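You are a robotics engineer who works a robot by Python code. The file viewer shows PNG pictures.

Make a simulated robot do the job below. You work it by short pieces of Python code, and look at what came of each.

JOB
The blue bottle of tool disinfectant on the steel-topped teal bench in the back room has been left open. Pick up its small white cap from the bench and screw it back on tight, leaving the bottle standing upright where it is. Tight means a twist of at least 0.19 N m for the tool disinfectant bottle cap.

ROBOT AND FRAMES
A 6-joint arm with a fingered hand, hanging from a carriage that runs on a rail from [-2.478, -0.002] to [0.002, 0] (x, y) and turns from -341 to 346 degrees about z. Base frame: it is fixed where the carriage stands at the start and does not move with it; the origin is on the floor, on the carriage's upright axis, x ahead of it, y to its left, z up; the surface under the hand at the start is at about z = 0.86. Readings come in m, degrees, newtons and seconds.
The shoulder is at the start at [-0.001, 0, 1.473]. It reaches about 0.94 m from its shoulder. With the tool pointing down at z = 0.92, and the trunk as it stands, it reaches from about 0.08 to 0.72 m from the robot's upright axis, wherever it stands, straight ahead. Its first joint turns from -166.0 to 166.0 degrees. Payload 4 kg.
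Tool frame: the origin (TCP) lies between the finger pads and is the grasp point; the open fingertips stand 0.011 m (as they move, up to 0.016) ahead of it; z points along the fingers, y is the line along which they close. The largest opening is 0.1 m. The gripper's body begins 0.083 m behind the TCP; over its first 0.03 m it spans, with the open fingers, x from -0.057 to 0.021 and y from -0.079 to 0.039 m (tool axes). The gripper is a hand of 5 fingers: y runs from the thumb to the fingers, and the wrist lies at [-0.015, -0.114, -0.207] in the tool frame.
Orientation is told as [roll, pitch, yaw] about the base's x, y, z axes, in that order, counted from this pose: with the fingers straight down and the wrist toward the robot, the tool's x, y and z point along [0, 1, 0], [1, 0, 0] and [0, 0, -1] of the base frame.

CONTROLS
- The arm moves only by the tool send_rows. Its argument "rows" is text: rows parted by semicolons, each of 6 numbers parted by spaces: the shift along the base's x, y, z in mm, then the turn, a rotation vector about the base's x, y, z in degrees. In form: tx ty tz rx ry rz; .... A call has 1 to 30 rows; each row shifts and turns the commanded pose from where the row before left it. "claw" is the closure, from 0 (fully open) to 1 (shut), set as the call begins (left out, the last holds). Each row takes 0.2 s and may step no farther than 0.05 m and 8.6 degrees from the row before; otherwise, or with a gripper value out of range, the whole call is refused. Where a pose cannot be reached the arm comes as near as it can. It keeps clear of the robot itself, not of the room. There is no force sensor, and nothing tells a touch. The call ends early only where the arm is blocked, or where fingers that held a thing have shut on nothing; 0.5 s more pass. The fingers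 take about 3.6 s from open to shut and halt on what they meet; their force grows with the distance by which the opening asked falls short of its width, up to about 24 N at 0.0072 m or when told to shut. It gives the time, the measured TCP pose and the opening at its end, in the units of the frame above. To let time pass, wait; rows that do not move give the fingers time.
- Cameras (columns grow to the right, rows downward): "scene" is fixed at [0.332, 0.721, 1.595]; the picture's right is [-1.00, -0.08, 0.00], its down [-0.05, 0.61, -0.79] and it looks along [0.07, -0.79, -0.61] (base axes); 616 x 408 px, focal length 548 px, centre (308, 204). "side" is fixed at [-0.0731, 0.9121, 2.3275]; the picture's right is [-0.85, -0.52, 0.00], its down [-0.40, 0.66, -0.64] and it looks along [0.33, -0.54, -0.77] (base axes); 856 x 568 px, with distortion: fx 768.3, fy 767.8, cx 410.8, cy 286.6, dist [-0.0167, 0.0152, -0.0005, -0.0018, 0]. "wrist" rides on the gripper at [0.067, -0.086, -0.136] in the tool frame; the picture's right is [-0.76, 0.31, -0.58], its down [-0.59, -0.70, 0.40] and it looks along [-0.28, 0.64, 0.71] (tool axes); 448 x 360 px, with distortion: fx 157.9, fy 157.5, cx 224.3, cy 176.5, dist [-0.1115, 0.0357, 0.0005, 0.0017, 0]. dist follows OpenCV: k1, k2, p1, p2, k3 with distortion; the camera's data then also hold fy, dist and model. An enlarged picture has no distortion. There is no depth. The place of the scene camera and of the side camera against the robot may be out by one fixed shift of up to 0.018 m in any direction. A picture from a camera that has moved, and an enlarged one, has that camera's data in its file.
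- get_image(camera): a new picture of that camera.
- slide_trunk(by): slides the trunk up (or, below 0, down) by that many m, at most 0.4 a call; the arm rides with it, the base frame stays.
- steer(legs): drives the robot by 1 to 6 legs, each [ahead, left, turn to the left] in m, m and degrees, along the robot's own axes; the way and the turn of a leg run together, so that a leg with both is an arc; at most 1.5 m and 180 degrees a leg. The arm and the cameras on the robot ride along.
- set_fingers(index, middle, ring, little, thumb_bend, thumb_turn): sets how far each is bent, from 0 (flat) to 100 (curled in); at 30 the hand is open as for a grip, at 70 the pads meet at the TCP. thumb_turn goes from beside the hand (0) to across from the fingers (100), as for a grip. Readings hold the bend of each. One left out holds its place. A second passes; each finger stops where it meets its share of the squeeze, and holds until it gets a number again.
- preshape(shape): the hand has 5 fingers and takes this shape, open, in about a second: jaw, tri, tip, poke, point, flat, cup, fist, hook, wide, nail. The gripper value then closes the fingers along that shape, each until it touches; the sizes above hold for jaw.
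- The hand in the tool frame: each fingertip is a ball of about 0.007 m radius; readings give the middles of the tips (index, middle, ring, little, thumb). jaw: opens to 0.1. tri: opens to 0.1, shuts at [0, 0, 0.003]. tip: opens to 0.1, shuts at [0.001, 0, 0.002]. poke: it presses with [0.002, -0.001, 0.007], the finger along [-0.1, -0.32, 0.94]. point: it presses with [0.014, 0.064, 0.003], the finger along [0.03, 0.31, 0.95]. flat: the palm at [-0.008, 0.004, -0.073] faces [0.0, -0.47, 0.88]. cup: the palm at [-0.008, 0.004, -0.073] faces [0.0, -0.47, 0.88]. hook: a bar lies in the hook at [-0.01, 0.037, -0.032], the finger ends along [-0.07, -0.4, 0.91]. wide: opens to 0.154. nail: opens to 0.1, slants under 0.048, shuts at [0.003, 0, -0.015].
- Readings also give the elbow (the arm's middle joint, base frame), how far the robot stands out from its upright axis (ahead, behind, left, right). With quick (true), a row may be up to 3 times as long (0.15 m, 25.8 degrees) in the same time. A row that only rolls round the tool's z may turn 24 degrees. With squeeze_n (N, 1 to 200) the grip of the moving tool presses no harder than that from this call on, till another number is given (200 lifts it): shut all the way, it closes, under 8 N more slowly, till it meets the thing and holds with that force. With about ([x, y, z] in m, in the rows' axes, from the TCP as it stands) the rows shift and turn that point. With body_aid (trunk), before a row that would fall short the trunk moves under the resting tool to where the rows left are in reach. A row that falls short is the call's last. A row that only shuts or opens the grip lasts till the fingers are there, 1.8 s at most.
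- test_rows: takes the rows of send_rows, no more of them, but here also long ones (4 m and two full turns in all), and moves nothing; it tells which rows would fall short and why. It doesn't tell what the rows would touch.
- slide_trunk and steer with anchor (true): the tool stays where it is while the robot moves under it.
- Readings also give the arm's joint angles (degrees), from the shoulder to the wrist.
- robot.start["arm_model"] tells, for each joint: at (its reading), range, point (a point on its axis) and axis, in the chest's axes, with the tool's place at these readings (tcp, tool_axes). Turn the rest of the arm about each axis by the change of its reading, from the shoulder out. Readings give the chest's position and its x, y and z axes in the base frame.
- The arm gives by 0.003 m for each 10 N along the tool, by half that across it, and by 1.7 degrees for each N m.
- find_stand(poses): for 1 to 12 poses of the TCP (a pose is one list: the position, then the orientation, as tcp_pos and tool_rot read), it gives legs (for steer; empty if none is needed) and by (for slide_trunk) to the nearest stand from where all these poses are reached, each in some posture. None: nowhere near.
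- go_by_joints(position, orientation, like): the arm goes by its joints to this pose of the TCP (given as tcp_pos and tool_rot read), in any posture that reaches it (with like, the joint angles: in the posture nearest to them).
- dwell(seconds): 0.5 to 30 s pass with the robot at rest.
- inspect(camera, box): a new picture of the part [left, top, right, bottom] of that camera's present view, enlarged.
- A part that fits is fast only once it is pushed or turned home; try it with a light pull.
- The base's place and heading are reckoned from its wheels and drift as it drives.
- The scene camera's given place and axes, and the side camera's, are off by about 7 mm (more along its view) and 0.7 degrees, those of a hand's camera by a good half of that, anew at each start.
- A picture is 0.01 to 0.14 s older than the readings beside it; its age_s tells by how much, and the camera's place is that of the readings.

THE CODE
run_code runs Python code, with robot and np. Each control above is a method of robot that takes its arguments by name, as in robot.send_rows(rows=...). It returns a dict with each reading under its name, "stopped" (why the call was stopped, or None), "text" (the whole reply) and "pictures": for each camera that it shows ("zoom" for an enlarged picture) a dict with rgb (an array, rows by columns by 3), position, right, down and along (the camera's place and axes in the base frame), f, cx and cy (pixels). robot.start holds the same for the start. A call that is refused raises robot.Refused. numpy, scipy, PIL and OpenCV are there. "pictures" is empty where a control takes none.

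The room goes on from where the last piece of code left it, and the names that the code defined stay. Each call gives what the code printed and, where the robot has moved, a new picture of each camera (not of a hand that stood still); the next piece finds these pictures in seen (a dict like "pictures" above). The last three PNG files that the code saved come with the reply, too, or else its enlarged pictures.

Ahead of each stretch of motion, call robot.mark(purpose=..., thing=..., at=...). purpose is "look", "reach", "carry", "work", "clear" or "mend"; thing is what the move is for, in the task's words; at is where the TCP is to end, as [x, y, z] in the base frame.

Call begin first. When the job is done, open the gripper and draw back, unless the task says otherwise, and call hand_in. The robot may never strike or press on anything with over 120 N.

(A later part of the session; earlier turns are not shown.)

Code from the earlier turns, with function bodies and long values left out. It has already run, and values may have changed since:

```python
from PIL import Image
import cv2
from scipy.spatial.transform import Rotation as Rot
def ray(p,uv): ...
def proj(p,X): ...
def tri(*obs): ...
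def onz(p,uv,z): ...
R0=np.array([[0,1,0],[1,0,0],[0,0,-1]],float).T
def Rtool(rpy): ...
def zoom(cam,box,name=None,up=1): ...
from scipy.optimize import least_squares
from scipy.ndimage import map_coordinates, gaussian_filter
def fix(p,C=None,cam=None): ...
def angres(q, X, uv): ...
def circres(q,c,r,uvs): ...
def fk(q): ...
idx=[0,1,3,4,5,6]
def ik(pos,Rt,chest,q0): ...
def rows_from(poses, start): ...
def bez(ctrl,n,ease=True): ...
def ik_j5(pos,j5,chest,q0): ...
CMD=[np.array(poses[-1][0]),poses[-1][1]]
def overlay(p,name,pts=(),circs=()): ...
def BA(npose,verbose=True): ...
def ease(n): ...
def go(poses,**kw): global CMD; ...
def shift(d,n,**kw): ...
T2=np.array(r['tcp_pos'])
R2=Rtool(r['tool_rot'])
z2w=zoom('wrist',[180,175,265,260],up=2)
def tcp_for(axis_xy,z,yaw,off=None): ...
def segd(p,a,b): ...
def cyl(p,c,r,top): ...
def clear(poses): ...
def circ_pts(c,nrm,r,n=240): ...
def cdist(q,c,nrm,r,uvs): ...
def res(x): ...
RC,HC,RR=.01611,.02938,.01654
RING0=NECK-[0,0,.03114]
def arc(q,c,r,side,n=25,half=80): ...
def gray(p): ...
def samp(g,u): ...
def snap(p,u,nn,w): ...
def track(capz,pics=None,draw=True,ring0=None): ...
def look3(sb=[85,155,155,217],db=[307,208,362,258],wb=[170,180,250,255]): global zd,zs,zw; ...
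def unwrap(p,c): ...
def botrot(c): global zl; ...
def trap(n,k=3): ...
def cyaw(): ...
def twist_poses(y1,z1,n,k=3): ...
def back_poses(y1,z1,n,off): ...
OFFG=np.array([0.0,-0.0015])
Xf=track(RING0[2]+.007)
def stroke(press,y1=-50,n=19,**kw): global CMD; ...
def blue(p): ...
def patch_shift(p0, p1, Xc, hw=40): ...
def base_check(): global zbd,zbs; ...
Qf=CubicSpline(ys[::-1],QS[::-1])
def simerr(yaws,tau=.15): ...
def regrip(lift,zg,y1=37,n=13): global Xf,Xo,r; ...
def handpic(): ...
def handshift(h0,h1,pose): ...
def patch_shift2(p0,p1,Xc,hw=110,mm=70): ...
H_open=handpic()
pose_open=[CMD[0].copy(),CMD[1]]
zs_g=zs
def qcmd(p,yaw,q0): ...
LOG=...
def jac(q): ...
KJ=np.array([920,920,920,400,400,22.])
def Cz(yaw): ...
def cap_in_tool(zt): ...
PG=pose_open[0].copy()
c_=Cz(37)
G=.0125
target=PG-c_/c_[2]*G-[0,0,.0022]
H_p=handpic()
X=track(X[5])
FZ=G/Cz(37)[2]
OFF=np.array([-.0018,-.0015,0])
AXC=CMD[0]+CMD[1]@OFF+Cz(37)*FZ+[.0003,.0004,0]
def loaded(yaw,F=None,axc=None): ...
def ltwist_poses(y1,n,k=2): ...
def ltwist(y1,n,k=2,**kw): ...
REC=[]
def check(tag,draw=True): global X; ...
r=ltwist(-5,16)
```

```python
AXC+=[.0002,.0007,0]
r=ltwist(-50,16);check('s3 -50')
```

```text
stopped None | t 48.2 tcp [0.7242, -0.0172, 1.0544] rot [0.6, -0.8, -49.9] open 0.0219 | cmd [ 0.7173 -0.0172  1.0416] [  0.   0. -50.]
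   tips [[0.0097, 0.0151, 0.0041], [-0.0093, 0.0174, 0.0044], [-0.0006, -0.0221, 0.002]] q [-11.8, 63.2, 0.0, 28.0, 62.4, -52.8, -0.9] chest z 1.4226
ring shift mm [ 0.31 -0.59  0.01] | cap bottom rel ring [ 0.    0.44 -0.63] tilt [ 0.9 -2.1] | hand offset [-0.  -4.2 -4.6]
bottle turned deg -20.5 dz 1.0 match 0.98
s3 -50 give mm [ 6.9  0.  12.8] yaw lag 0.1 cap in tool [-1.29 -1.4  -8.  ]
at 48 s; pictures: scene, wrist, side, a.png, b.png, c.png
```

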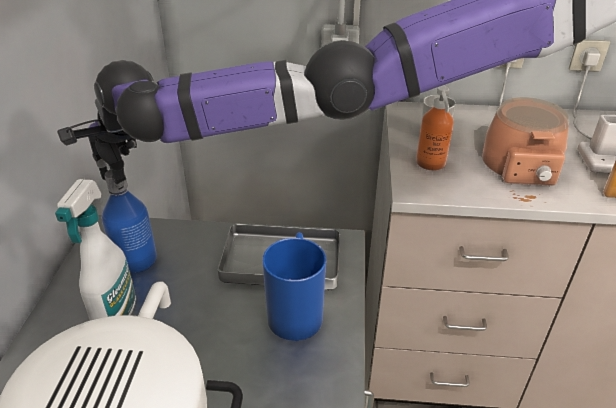

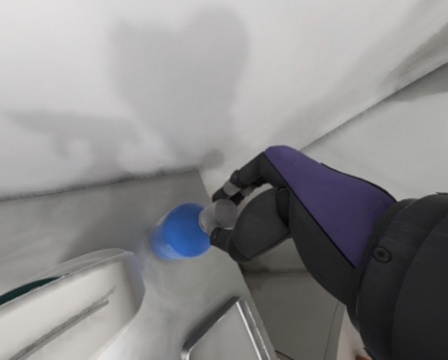

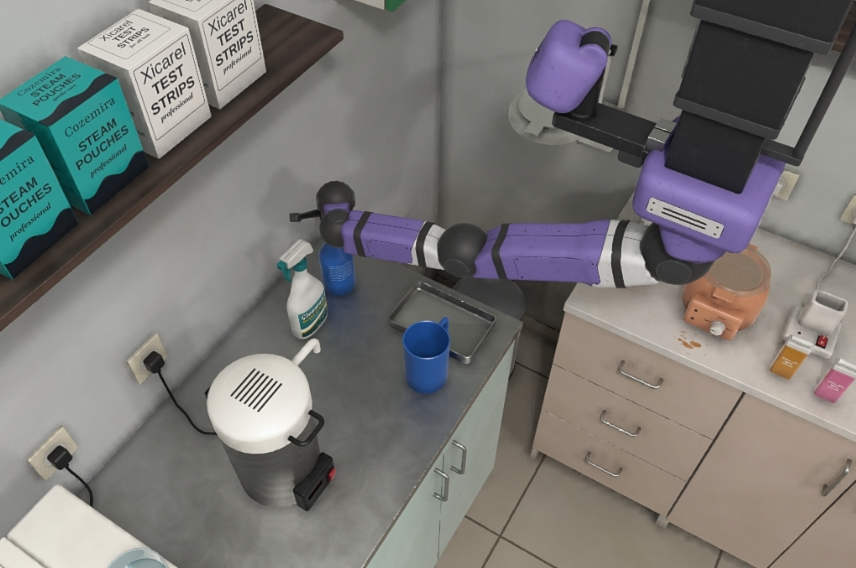

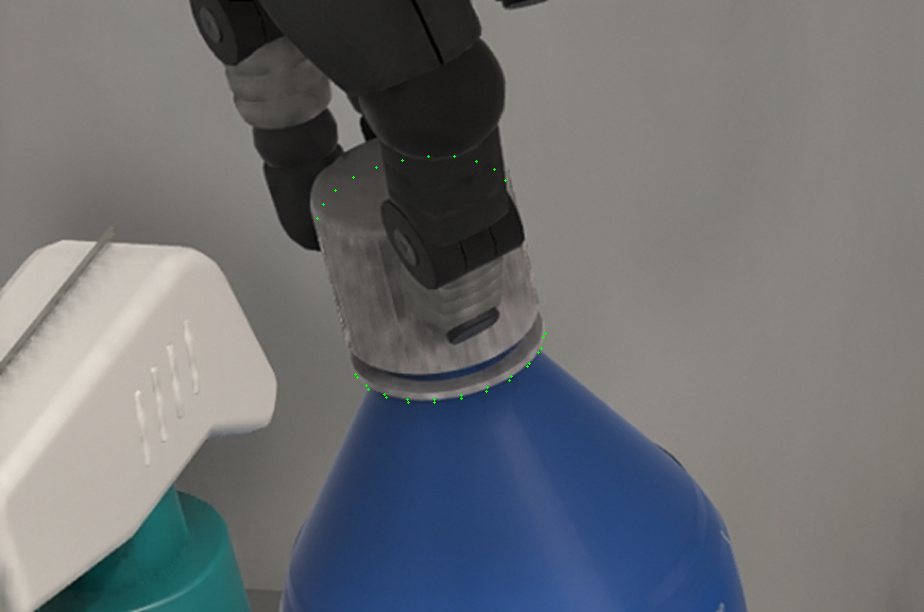

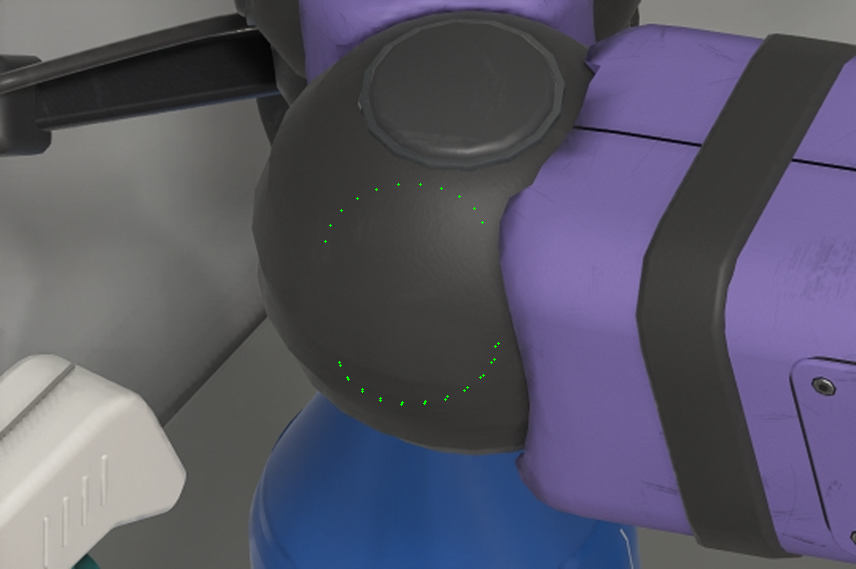

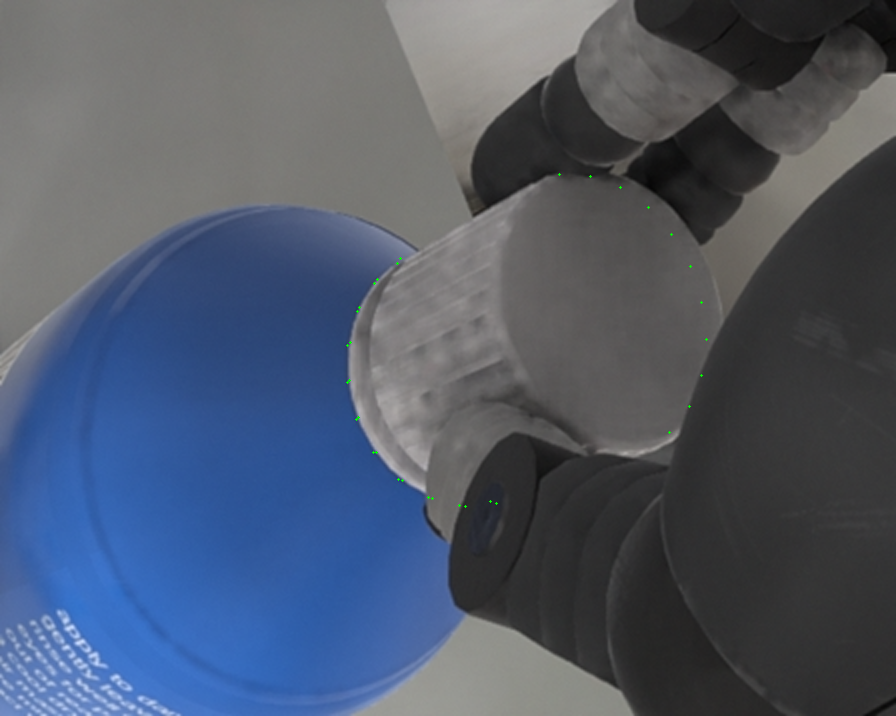

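```python
def track(capz,pics=None,draw=True):
    pics=pics or [zs,zd,zw];qs_=[fix(p) for p in pics];ring=RING0.copy()
    def score(items,cams):
        sc=0
        for i in cams:
            for c_,r_,sd_ in items:
                u,nn=arc(qs_[i],c_,r_,sd_,13);sc+=np.clip(samp(gray(pics[i]),u-3*nn)-samp(gray(pics[i]),u+3*nn),-30,90).sum()
        return sc
    g=np.arange(-7,7.1,1)/1000
    ring=max((ring+[dx,dy,0] for dx in g for dy in g),key=lambda c_:score([(c_,RR,'near')],(0,1,2)))
    cb=max((np.array([*ring[:2],capz+dz]) for dz in np.arange(-1,1.1,.5)/1000),key=lambda c_:score([(c_,RC,'near'),(c_+[0,0,HC],RC,'far')],(0,1)))
    x=np.concatenate([ring,cb,[0,0],[0,0,0]])
    def items(x): return [(x[:3],[0,0,1],RR,'near'),(x[3:6],[x[6],x[7],1],RC,'near'),(x[3:6]+HC*np.array([x[6],x[7],1]),[x[6],x[7],1],RC,'far')]
    def cams(x): return [qs_[0],qs_[1],dict(qs_[2],position=qs_[2]['position']+x[8:11])]
    for w in (7,6,4):
        E_=[[snap(p,*arc(q,c_,r_,sd_),w) for c_,n_,r_,sd_ in items(x)] for p,q in zip(pics,cams(x))]
        def res(x):
            return np.concatenate([cdist(q,c_,n_,r_,e) for q,es in zip(cams(x),E_) for (c_,n_,r_,_),e in zip(items(x),es) if len(e)]+[x[8:11]/.001,[(x[2]-RING0[2])/.0001]])
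        x=least_squares(res,x,x_scale=.001,loss='cauchy',f_scale=1.5).x
    print('ring shift mm',((x[:3]-RING0)*1000).round(2),'| cap bottom rel ring',((x[3:6]-x[:3])*1000).round(2),'tilt',np.degrees(x[6:8]).round(1),'| hand offset',(x[8:11]*1000).round(1))
    if draw:
        for p,q,nm in zip(pics,cams(x),'abc'):
            im=p['rgb'].copy()
            for c_,n_,r_,sd_ in items(x):
                for u in arc(q,c_,r_,sd_,11)[0]: cv2.circle(im,(int(round(u[0])),int(round(u[1]))),1,(0,255,0),-1)
            Image.fromarray(im).save(nm+'.png')
    return x
X[5]=RING0[2]+.0053
AX=np.array([.7217,-.0174]);ZG=1.0562
def unload(n=3):
    y=cyaw();return shift(Cz(y)*FZ+[0,0,.001],n)
robot.mark(purpose='reach',thing='cap on the bottle, new grip for the next turn',at=[float(v) for v in tcp_for(AX,ZG,37,OFFG)[0].round(4)])
r=unload()
r=shift([0,0,0],4,claw=0.52);assert r['opening']>0.042
r=go(back_poses(37,ZG,13,OFFG))
check('open4');Xf=X.copy()
```

```text
stopped None | t 49.0 tcp [0.7261, -0.0175, 1.0569] rot [0.0, -0.2, -49.9] open 0.0208 | cmd [ 0.7247 -0.0166  1.055 ] [  0.   0. -50.]
   tips [[0.0097, 0.0151, 0.0041], [-0.0093, 0.0174, 0.0044], [-0.0006, -0.0221, 0.002]] q [-11.6, 65.4, 0.0, 24.1, 60.9, -52.5, 0.7] chest z 1.4226
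stopped None | t 50.8 tcp [0.7261, -0.0167, 1.056] rot [0.0, -0.3, -49.9] open 0.0491 | cmd [ 0.7247 -0.0166  1.055 ] [  0.   0. -50.]
   tips [[0.008, 0.0312, 0.0039], [-0.0085, 0.0318, 0.0037], [-0.0005, -0.0324, 0.0034]] q [-11.6, 65.4, 0.0, 24.1, 60.8, -52.5, 0.8] chest z 1.4229
stopped None | t 53.8 tcp [0.7237, -0.0166, 1.0566] rot [0.1, 0.0, 36.9] open 0.0491 | cmd [ 0.7229 -0.0165  1.0562] [ 0.  0. 37.]
   tips [[0.008, 0.0312, 0.0039], [-0.0085, 0.0318, 0.0037], [-0.0005, -0.0324, 0.0034]] q [14.0, 63.7, 0.0, 27.9, -52.9, -54.0, 2.4] chest z 1.4229
ring shift mm [ 0.73 -0.96 -0.09] | cap bottom rel ring [-0.07 -0.    5.39] tilt [-0.5  0.4] | hand offset [ 1.4 -0.5  0.2]
bottle turned deg -20.75 dz 1.0 match 0.98
open4 give mm [ 0.8 -0.1  0.4] yaw lag -0.1 cap in tool [ 0.02 -2.94 -8.  ]
at 54 s; pictures: scene, wrist, side, a.png, b.png, c.png
```

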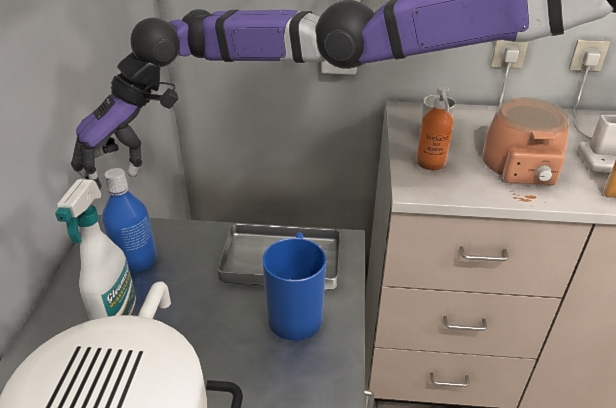

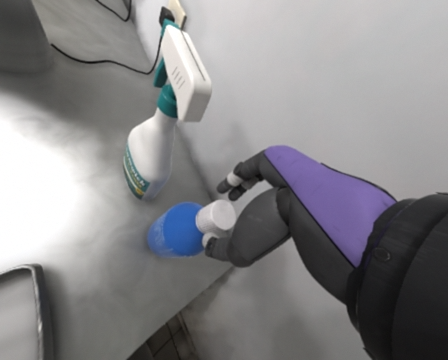

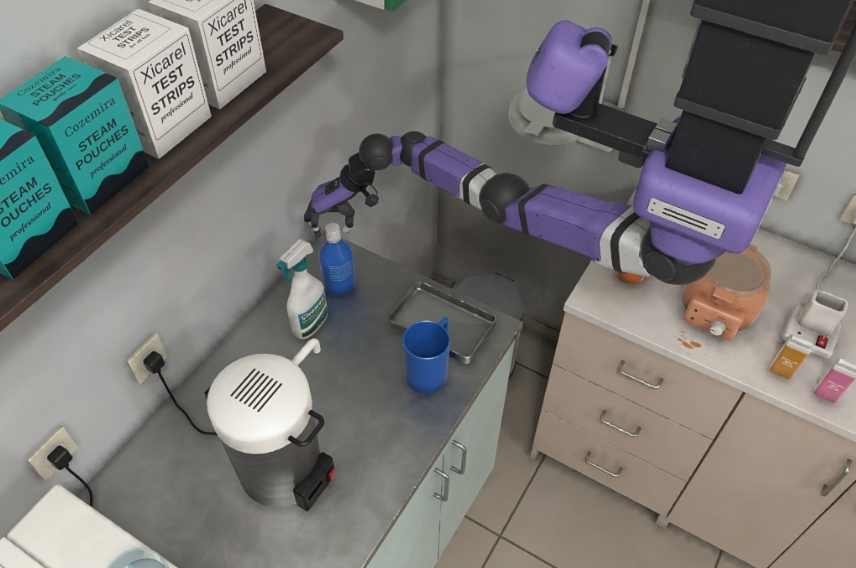

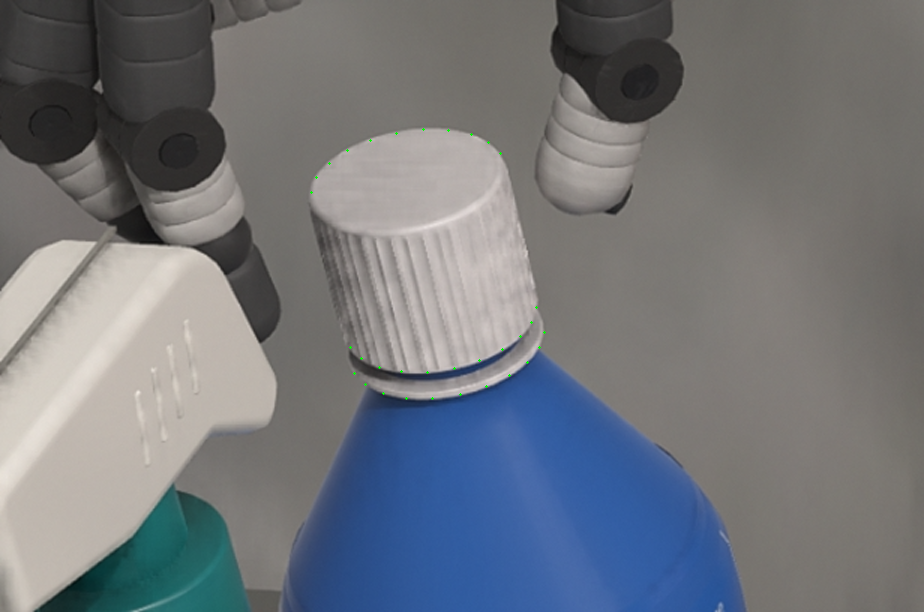

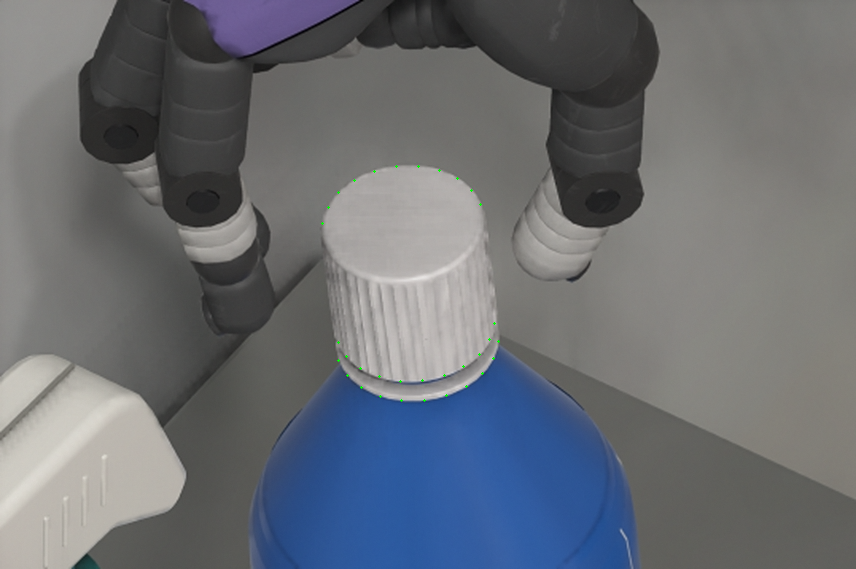

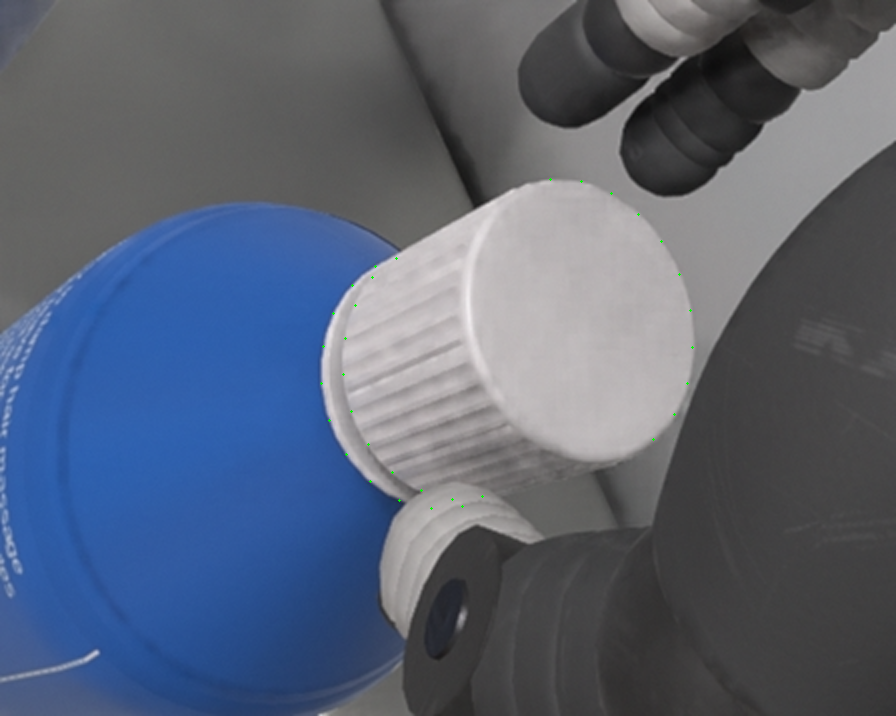

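```python
r=shift([0,0,0],1,claw=1.0)
OFF=np.array([-.0008,-.002,0]);FZ=19.
AXC=CMD[0]+CMD[1]@OFF+[.0003,0,-.0023]
robot.mark(purpose='work',thing='screw the cap tight on the blue bottle',at=[0.723,-0.018,1.053])
r=shift(loaded(37)[0]-CMD[0],4);check('s4 37',False)
d=(X[:2]-Xf[:2])*1000;print('ring off',d.round(2))
if r['stopped'] is None and np.abs(d).max()<1.2:
    r=ltwist(10,10);check('s4 10')
```

```text
stopped None | t 55.5 tcp [0.7233, -0.0164, 1.0562] rot [0.2, -0.1, 36.8] open 0.0216 | cmd [ 0.7229 -0.0165  1.0562] [ 0.  0. 37.]
   tips [[0.0076, 0.0154, 0.0032], [-0.0095, 0.0162, 0.0037], [0.0005, -0.0227, 0.0016]] q [14.0, 63.6, 0.0, 28.0, -52.9, -54.0, 2.5] chest z 1.4229
stopped None | t 56.6 tcp [0.7229, -0.0143, 1.0544] rot [-0.4, -0.7, 36.8] open 0.0211 | cmd [ 0.7154 -0.0157  1.0403] [ 0.  0. 37.]
   tips [[0.0076, 0.0154, 0.0032], [-0.0095, 0.0162, 0.0037], [0.0005, -0.0227, 0.0016]] q [14.2, 61.4, 0.0, 31.9, -54.1, -54.4, 3.9] chest z 1.424
ring shift mm [ 0.52 -1.04 -0.09] | cap bottom rel ring [ 0.02 -0.09  5.27] tilt [-0.8  0.7] | hand offset [-0.9 -1.  -0.7]
bottle turned deg -25.0 dz 0.0 match 0.95
s4 37 give mm [ 7.5  1.4 14.1] yaw lag -0.2 cap in tool [-1.95 -0.83 -8.  ]
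ring off [-0.21 -0.07]
stopped None | t 58.8 tcp [0.7233, -0.0148, 1.054] rot [-0.3, -1.2, 10.3] open 0.0212 | cmd [ 0.716  -0.0168  1.0386] [ 0.  0. 10.]
   tips [[0.0076, 0.0154, 0.0032], [-0.0095, 0.017, 0.0039], [-0.0027, -0.0232, 0.0025]] q [8.6, 47.0, 0.0, 60.7, -31.5, -68.1, 14.4] chest z 1.4237
ring shift mm [ 0.62 -1.82 -0.18] | cap bottom rel ring [-0.04  0.17  5.29] tilt [-0.9  0.3] | hand offset [ 0.4 -1.3  0. ]
bottle turned deg -26.75 dz 1.0 match 0.95
s4 10 give mm [ 7.3  2.  15.4] yaw lag 0.3 cap in tool [-3.44 -0.32 -8.  ]
at 59 s; pictures: scene, wrist, side, a.png, b.png, c.png
```

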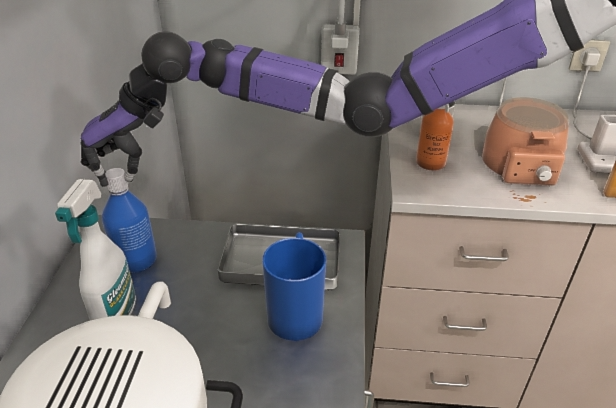

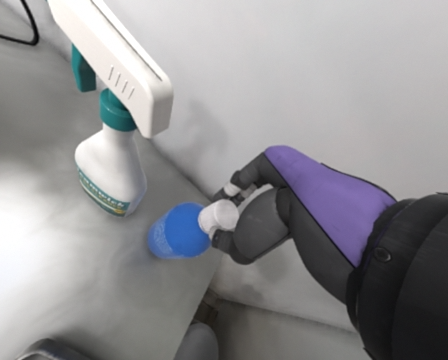

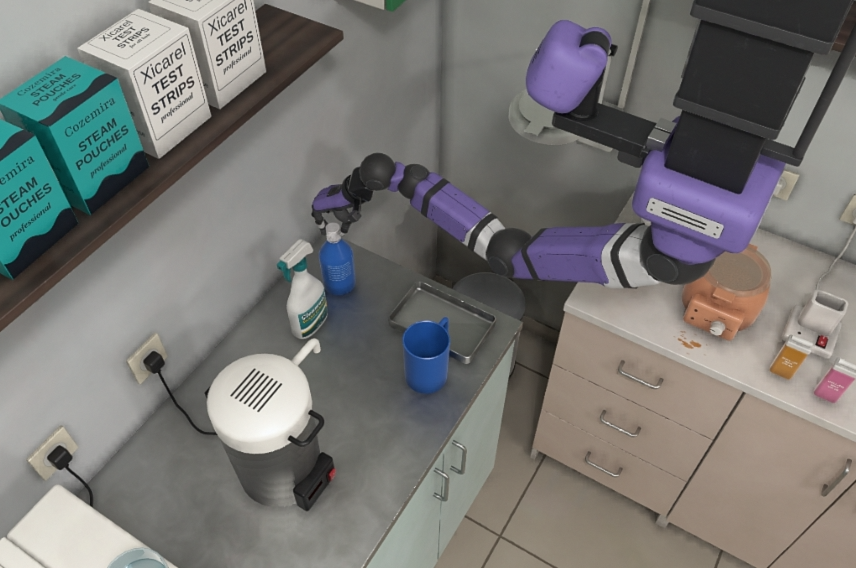

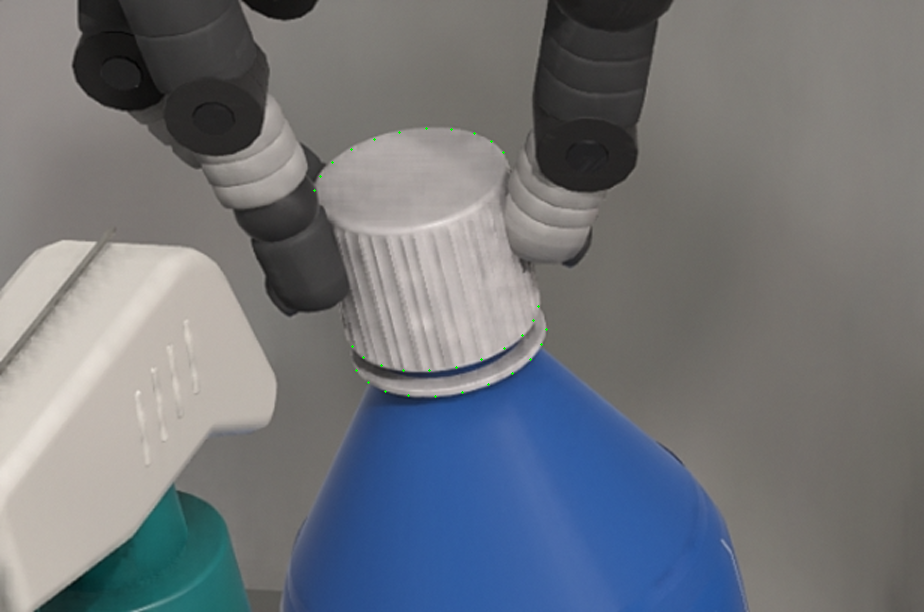

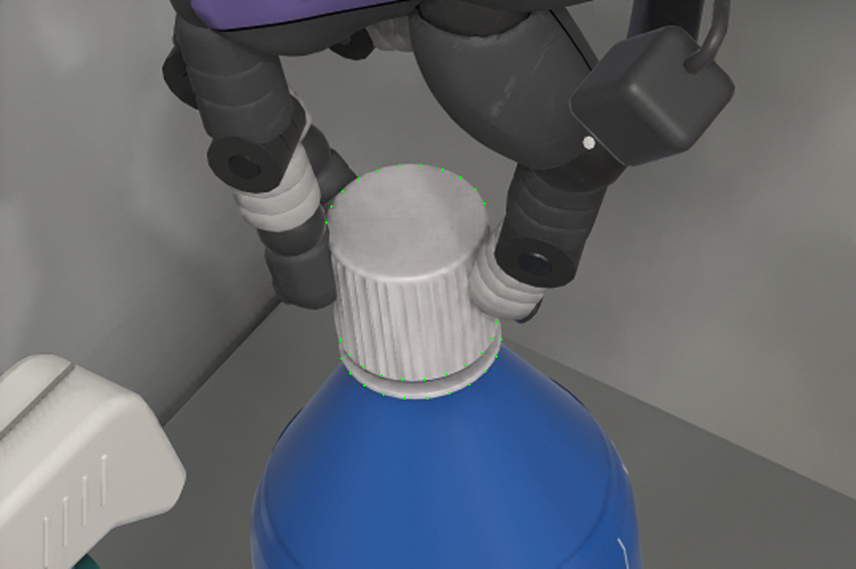

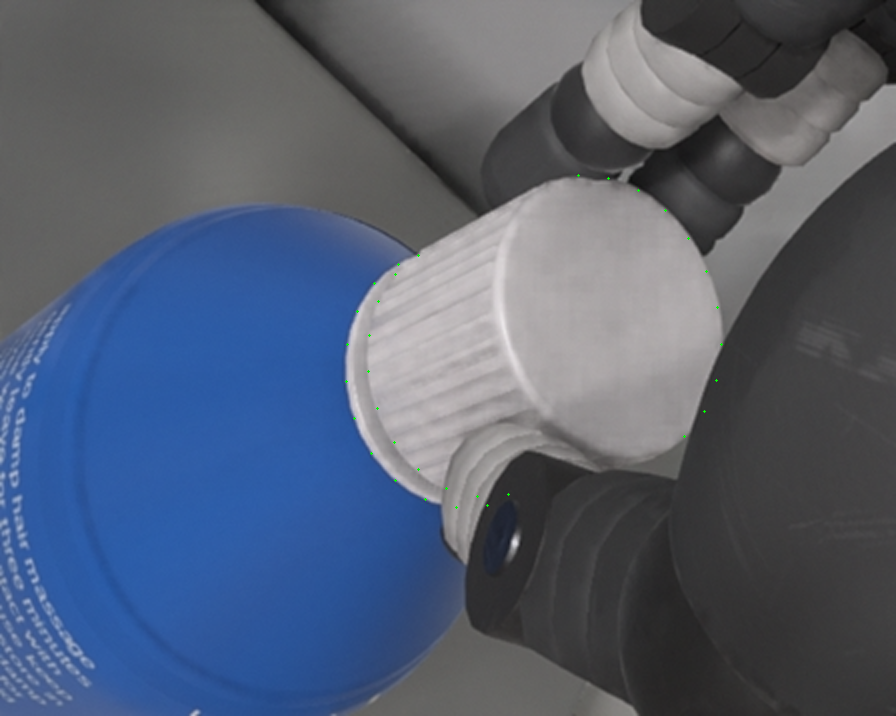

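```python
OFF=OFF+[-.0012,0,0]
r=ltwist(0,7);check('s4 0')
def wyaw(rec):
    Rw=np.stack([rec['w'][k] for k in ('right','down','along')],1);Rw2=np.stack([z2w[k] for k in ('right','down','along')],1)
    Rm=Rw@Rw2.T@R2
    return Rot.from_matrix(Rm@rec['cmd'][1].T).as_rotvec(degrees=True).round(2)
for e in REC:
    y=Rot.from_matrix(e['cmd'][1]@R0.T).as_euler('xyz',degrees=True)[2];q=e['r']['joint angles']
    print(e['tag'],wyaw(e),(np.array(q)-qcmd(e['cmd'][0],y,q)).round(2),[t[0] for t in (e['r']['fingertips'][i] for i in (0,1,4))],e['b'])
```

```text
stopped None | t 60.4 tcp [0.724, -0.0148, 1.0532] rot [-0.1, -1.3, 0.2] open 0.0213 | cmd [ 0.7161 -0.0162  1.0381] [0. 0. 0.]
   tips [[0.0079, 0.0139, 0.0046], [-0.0095, 0.017, 0.0039], [-0.0057, -0.0229, 0.002]] q [4.0, 44.0, 0.0, 65.6, -8.0, -71.3, 4.4] chest z 1.4238
ring shift mm [ 0.77 -3.33 -0.37] | cap bottom rel ring [0.06 0.38 5.01] tilt [-0.4 -1.4] | hand offset [ 0.5 -1.7 -0.9]
bottle turned deg -29.25 dz 2.5 match 0.95
s4 0 give mm [ 7.9  1.4 15.1] yaw lag 0.2 cap in tool [-5.29  0.   -8.  ]
s3 37 [-0.15 -0.79 -0.01] [ 0.08  0.97  0.   -0.05 -0.45 -0.16  0.42] [0.0097, -0.0093, 0.0009] -19.5
s3 -5 [ 0.1  -0.98  0.03] [ 0.09  0.83  0.    0.51 -0.3  -0.54  0.14] [0.0097, -0.0093, -0.0006] -19.75
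s3 -50 [-0.23 -1.05  0.05] [-0.02  0.63  0.    0.46  0.5   0.25 -0.76] [0.0097, -0.0093, -0.0006] -20.5
open4 [ 0.12  0.12 -0.11] [-0.03  0.33  0.   -0.7   0.24  0.21 -0.23] [0.008, -0.0085, -0.0005] -20.75
s4 37 [ 0.28 -0.87 -0.19] [ 0.04  0.95  0.    0.06 -0.47 -0.    0.83] [0.0076, -0.0095, 0.0005] -25.0
s4 10 [-0.13 -1.17  0.26] [ 0.16  0.9   0.    0.58 -1.15 -0.23  0.83] [0.0076, -0.0095, -0.0027] -26.75
s4 0 [ 0.17 -1.29  0.05] [ 0.26  0.79  0.    0.61 -1.03 -0.18  0.78] [0.0079, -0.0095, -0.0057] -29.25
at 60 s; pictures: scene, wrist, side, a.png, b.png, c.png
```

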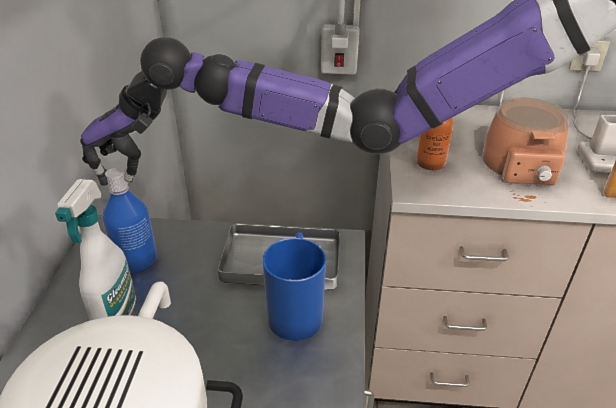

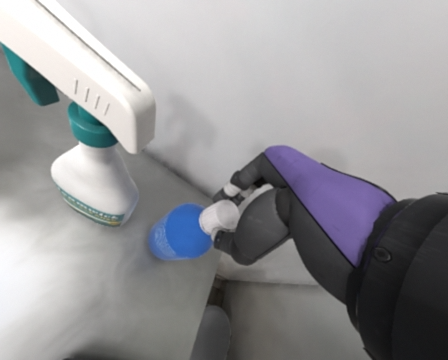

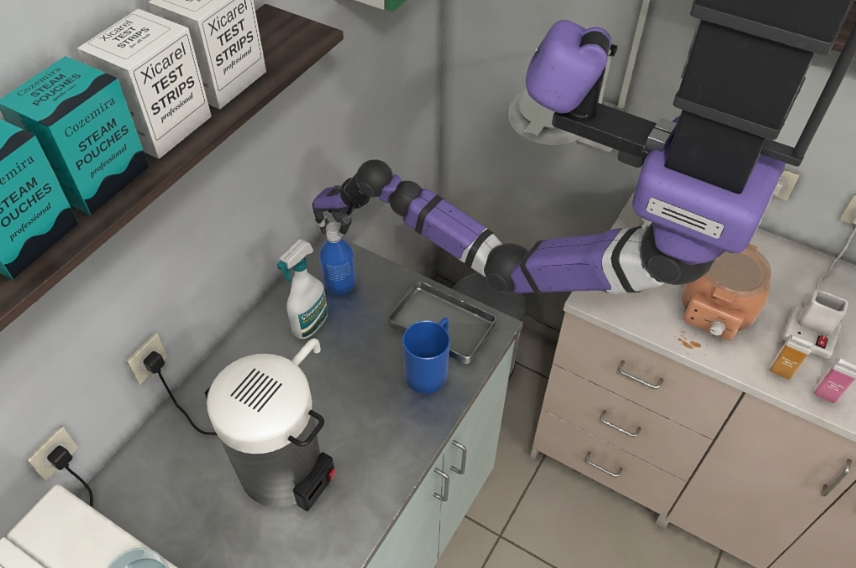

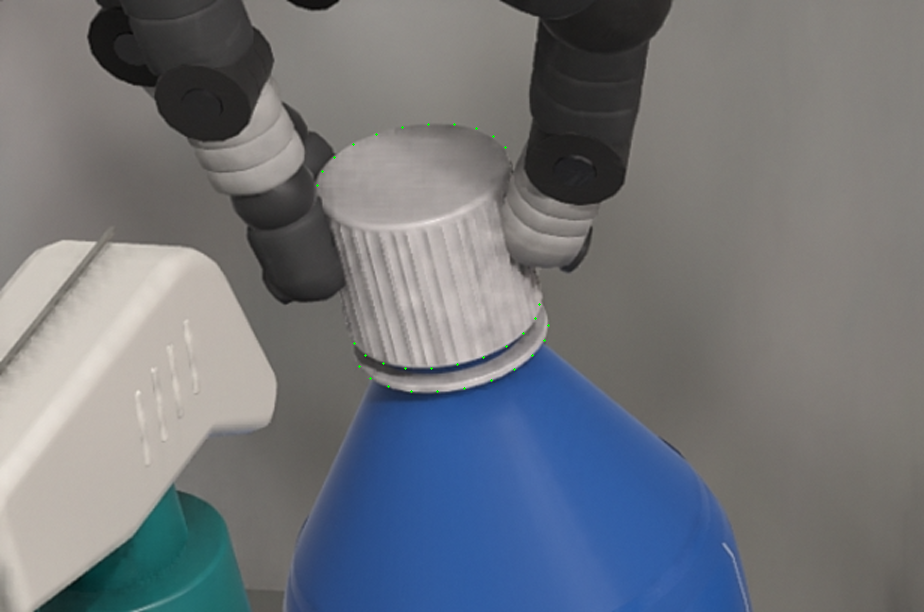

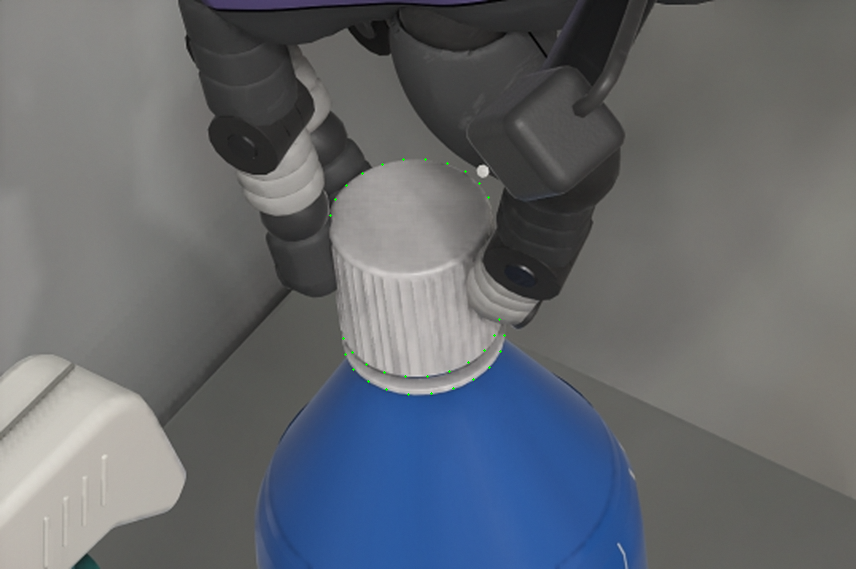

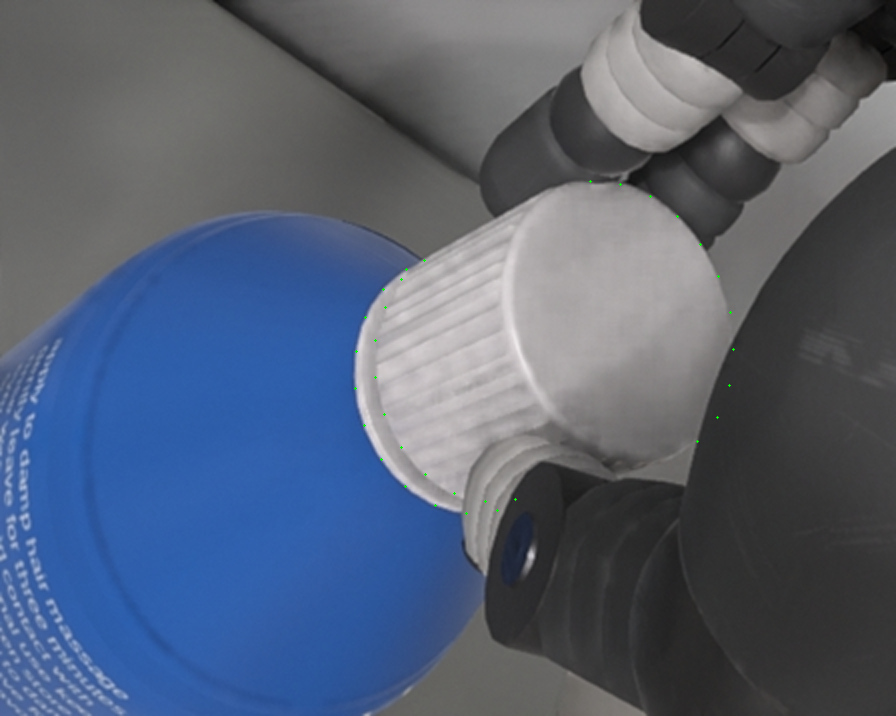

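```python
print(r['text'])
def cap_unwrap(p,x,a0=np.radians(122),half=50):
    q=fix(p);t=a0+np.radians(np.arange(-half,half+.1,.25));hh=np.arange(.024,.002,-.00025)
    c_=x[3:6]
    Xs=np.stack(np.broadcast_arrays(c_[0]+RC*np.cos(t)[None]-.012*hh[:,None],c_[1]+RC*np.sin(t)[None]+0*hh[:,None],c_[2]+hh[:,None]),-1)
    return samp(gray(p),proj(q,Xs.reshape(-1,3)).reshape(len(hh),len(t),2))
ims=[]
for e in REC:
    if e['tag']=='s3 -50': continue
    row=[];txt=e['tag']
    for k in ('zs','zd'):
        U=cap_unwrap(e[k],e['X']);row.append(U)
        pr=U.mean(0);pr=(pr-gaussian_filter(pr,25))[80:-80];pr*=np.hanning(len(pr));a=np.radians(np.arange(len(pr))*.25-30)
        amp=[abs((pr*np.exp(-1j*N*a)).sum()) for N in range(20,70)]
        txt+=' | N %d phase36 %.1f phase40 %.1f'%(20+np.argmax(amp),-np.degrees(np.angle((pr*np.exp(-36j*a)).sum()))/36,-np.degrees(np.angle((pr*np.exp(-40j*a)).sum()))/40)
    print(txt);ims.append(np.hstack(row))
Image.fromarray(cv2.resize(np.clip((np.vstack(ims)-110)*2.2,0,255).astype(np.uint8),None,fx=1.5,fy=1.5)).save('a.png')
Image.fromarray(np.hstack([cv2.resize(e['zl']['rgb'][240:530,300:560],None,fx=1.7,fy=1.7,interpolation=cv2.INTER_CUBIC) for e in REC[-4:]])).save('b.png')
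Image.fromarray(np.vstack([np.hstack([e['zw']['rgb'][40:680,300:850] for e in REC[-3:]])])).save('c.png')
```

```text
t: 60.4
tcp_pos: [0.724, -0.0148, 1.0532]
tool_rot: [-0.1, -1.3, 0.2]
opening: 0.0213
shape: tri
bend: [65.0, 62.0, 100.0, 100.0, 58.0, 100.0]
fingertips: [[0.0079, 0.0139, 0.0046], [-0.0095, 0.017, 0.0039], [-0.0223, -0.0191, -0.0529], [-0.0327, -0.0175, -0.0624], [-0.0057, -0.0229, 0.002]]
joint angles: [4.0, 44.0, 0.0, 65.6, -8.0, -71.3, 4.4]
elbow: [0.2819, -0.0187, 1.1849]
joints allow a turn about the tool's z of: [0.0, 0.0]
trunk travel left (down, up): [-0.376, 0.224]
robot x, y, heading: [-0.0011, 0.0035, 0.1]
stands out: [0.777, 0.094, 0.094, 0.094]
chest position: [0.0007, 0.0002, 1.4238]
chest axes: [[1.0, 0.0001, 0.0017], [-0.0001, 1.0, 0.0003], [-0.0017, -0.0003, 1.0]]
s3 37 | N 38 phase36 3.4 phase40 2.7 | N 38 phase36 3.9 phase40 2.9
s3 -5 | N 38 phase36 1.4 phase40 0.8 | N 37 phase36 2.0 phase40 1.4
open4 | N 40 phase36 -0.4 phase40 -1.1 | N 39 phase36 0.0 phase40 -0.7
s4 37 | N 40 phase36 -3.4 phase40 -3.7 | N 39 phase36 -2.9 phase40 -3.3
s4 10 | N 37 phase36 4.7 phase40 3.9 | N 36 phase36 5.0 phase40 4.1
s4 0 | N 38 phase36 -0.6 phase40 -1.0 | N 35 phase36 0.3 phase40 -0.5
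at 60 s; pictures: a.png, b.png, c.png
```

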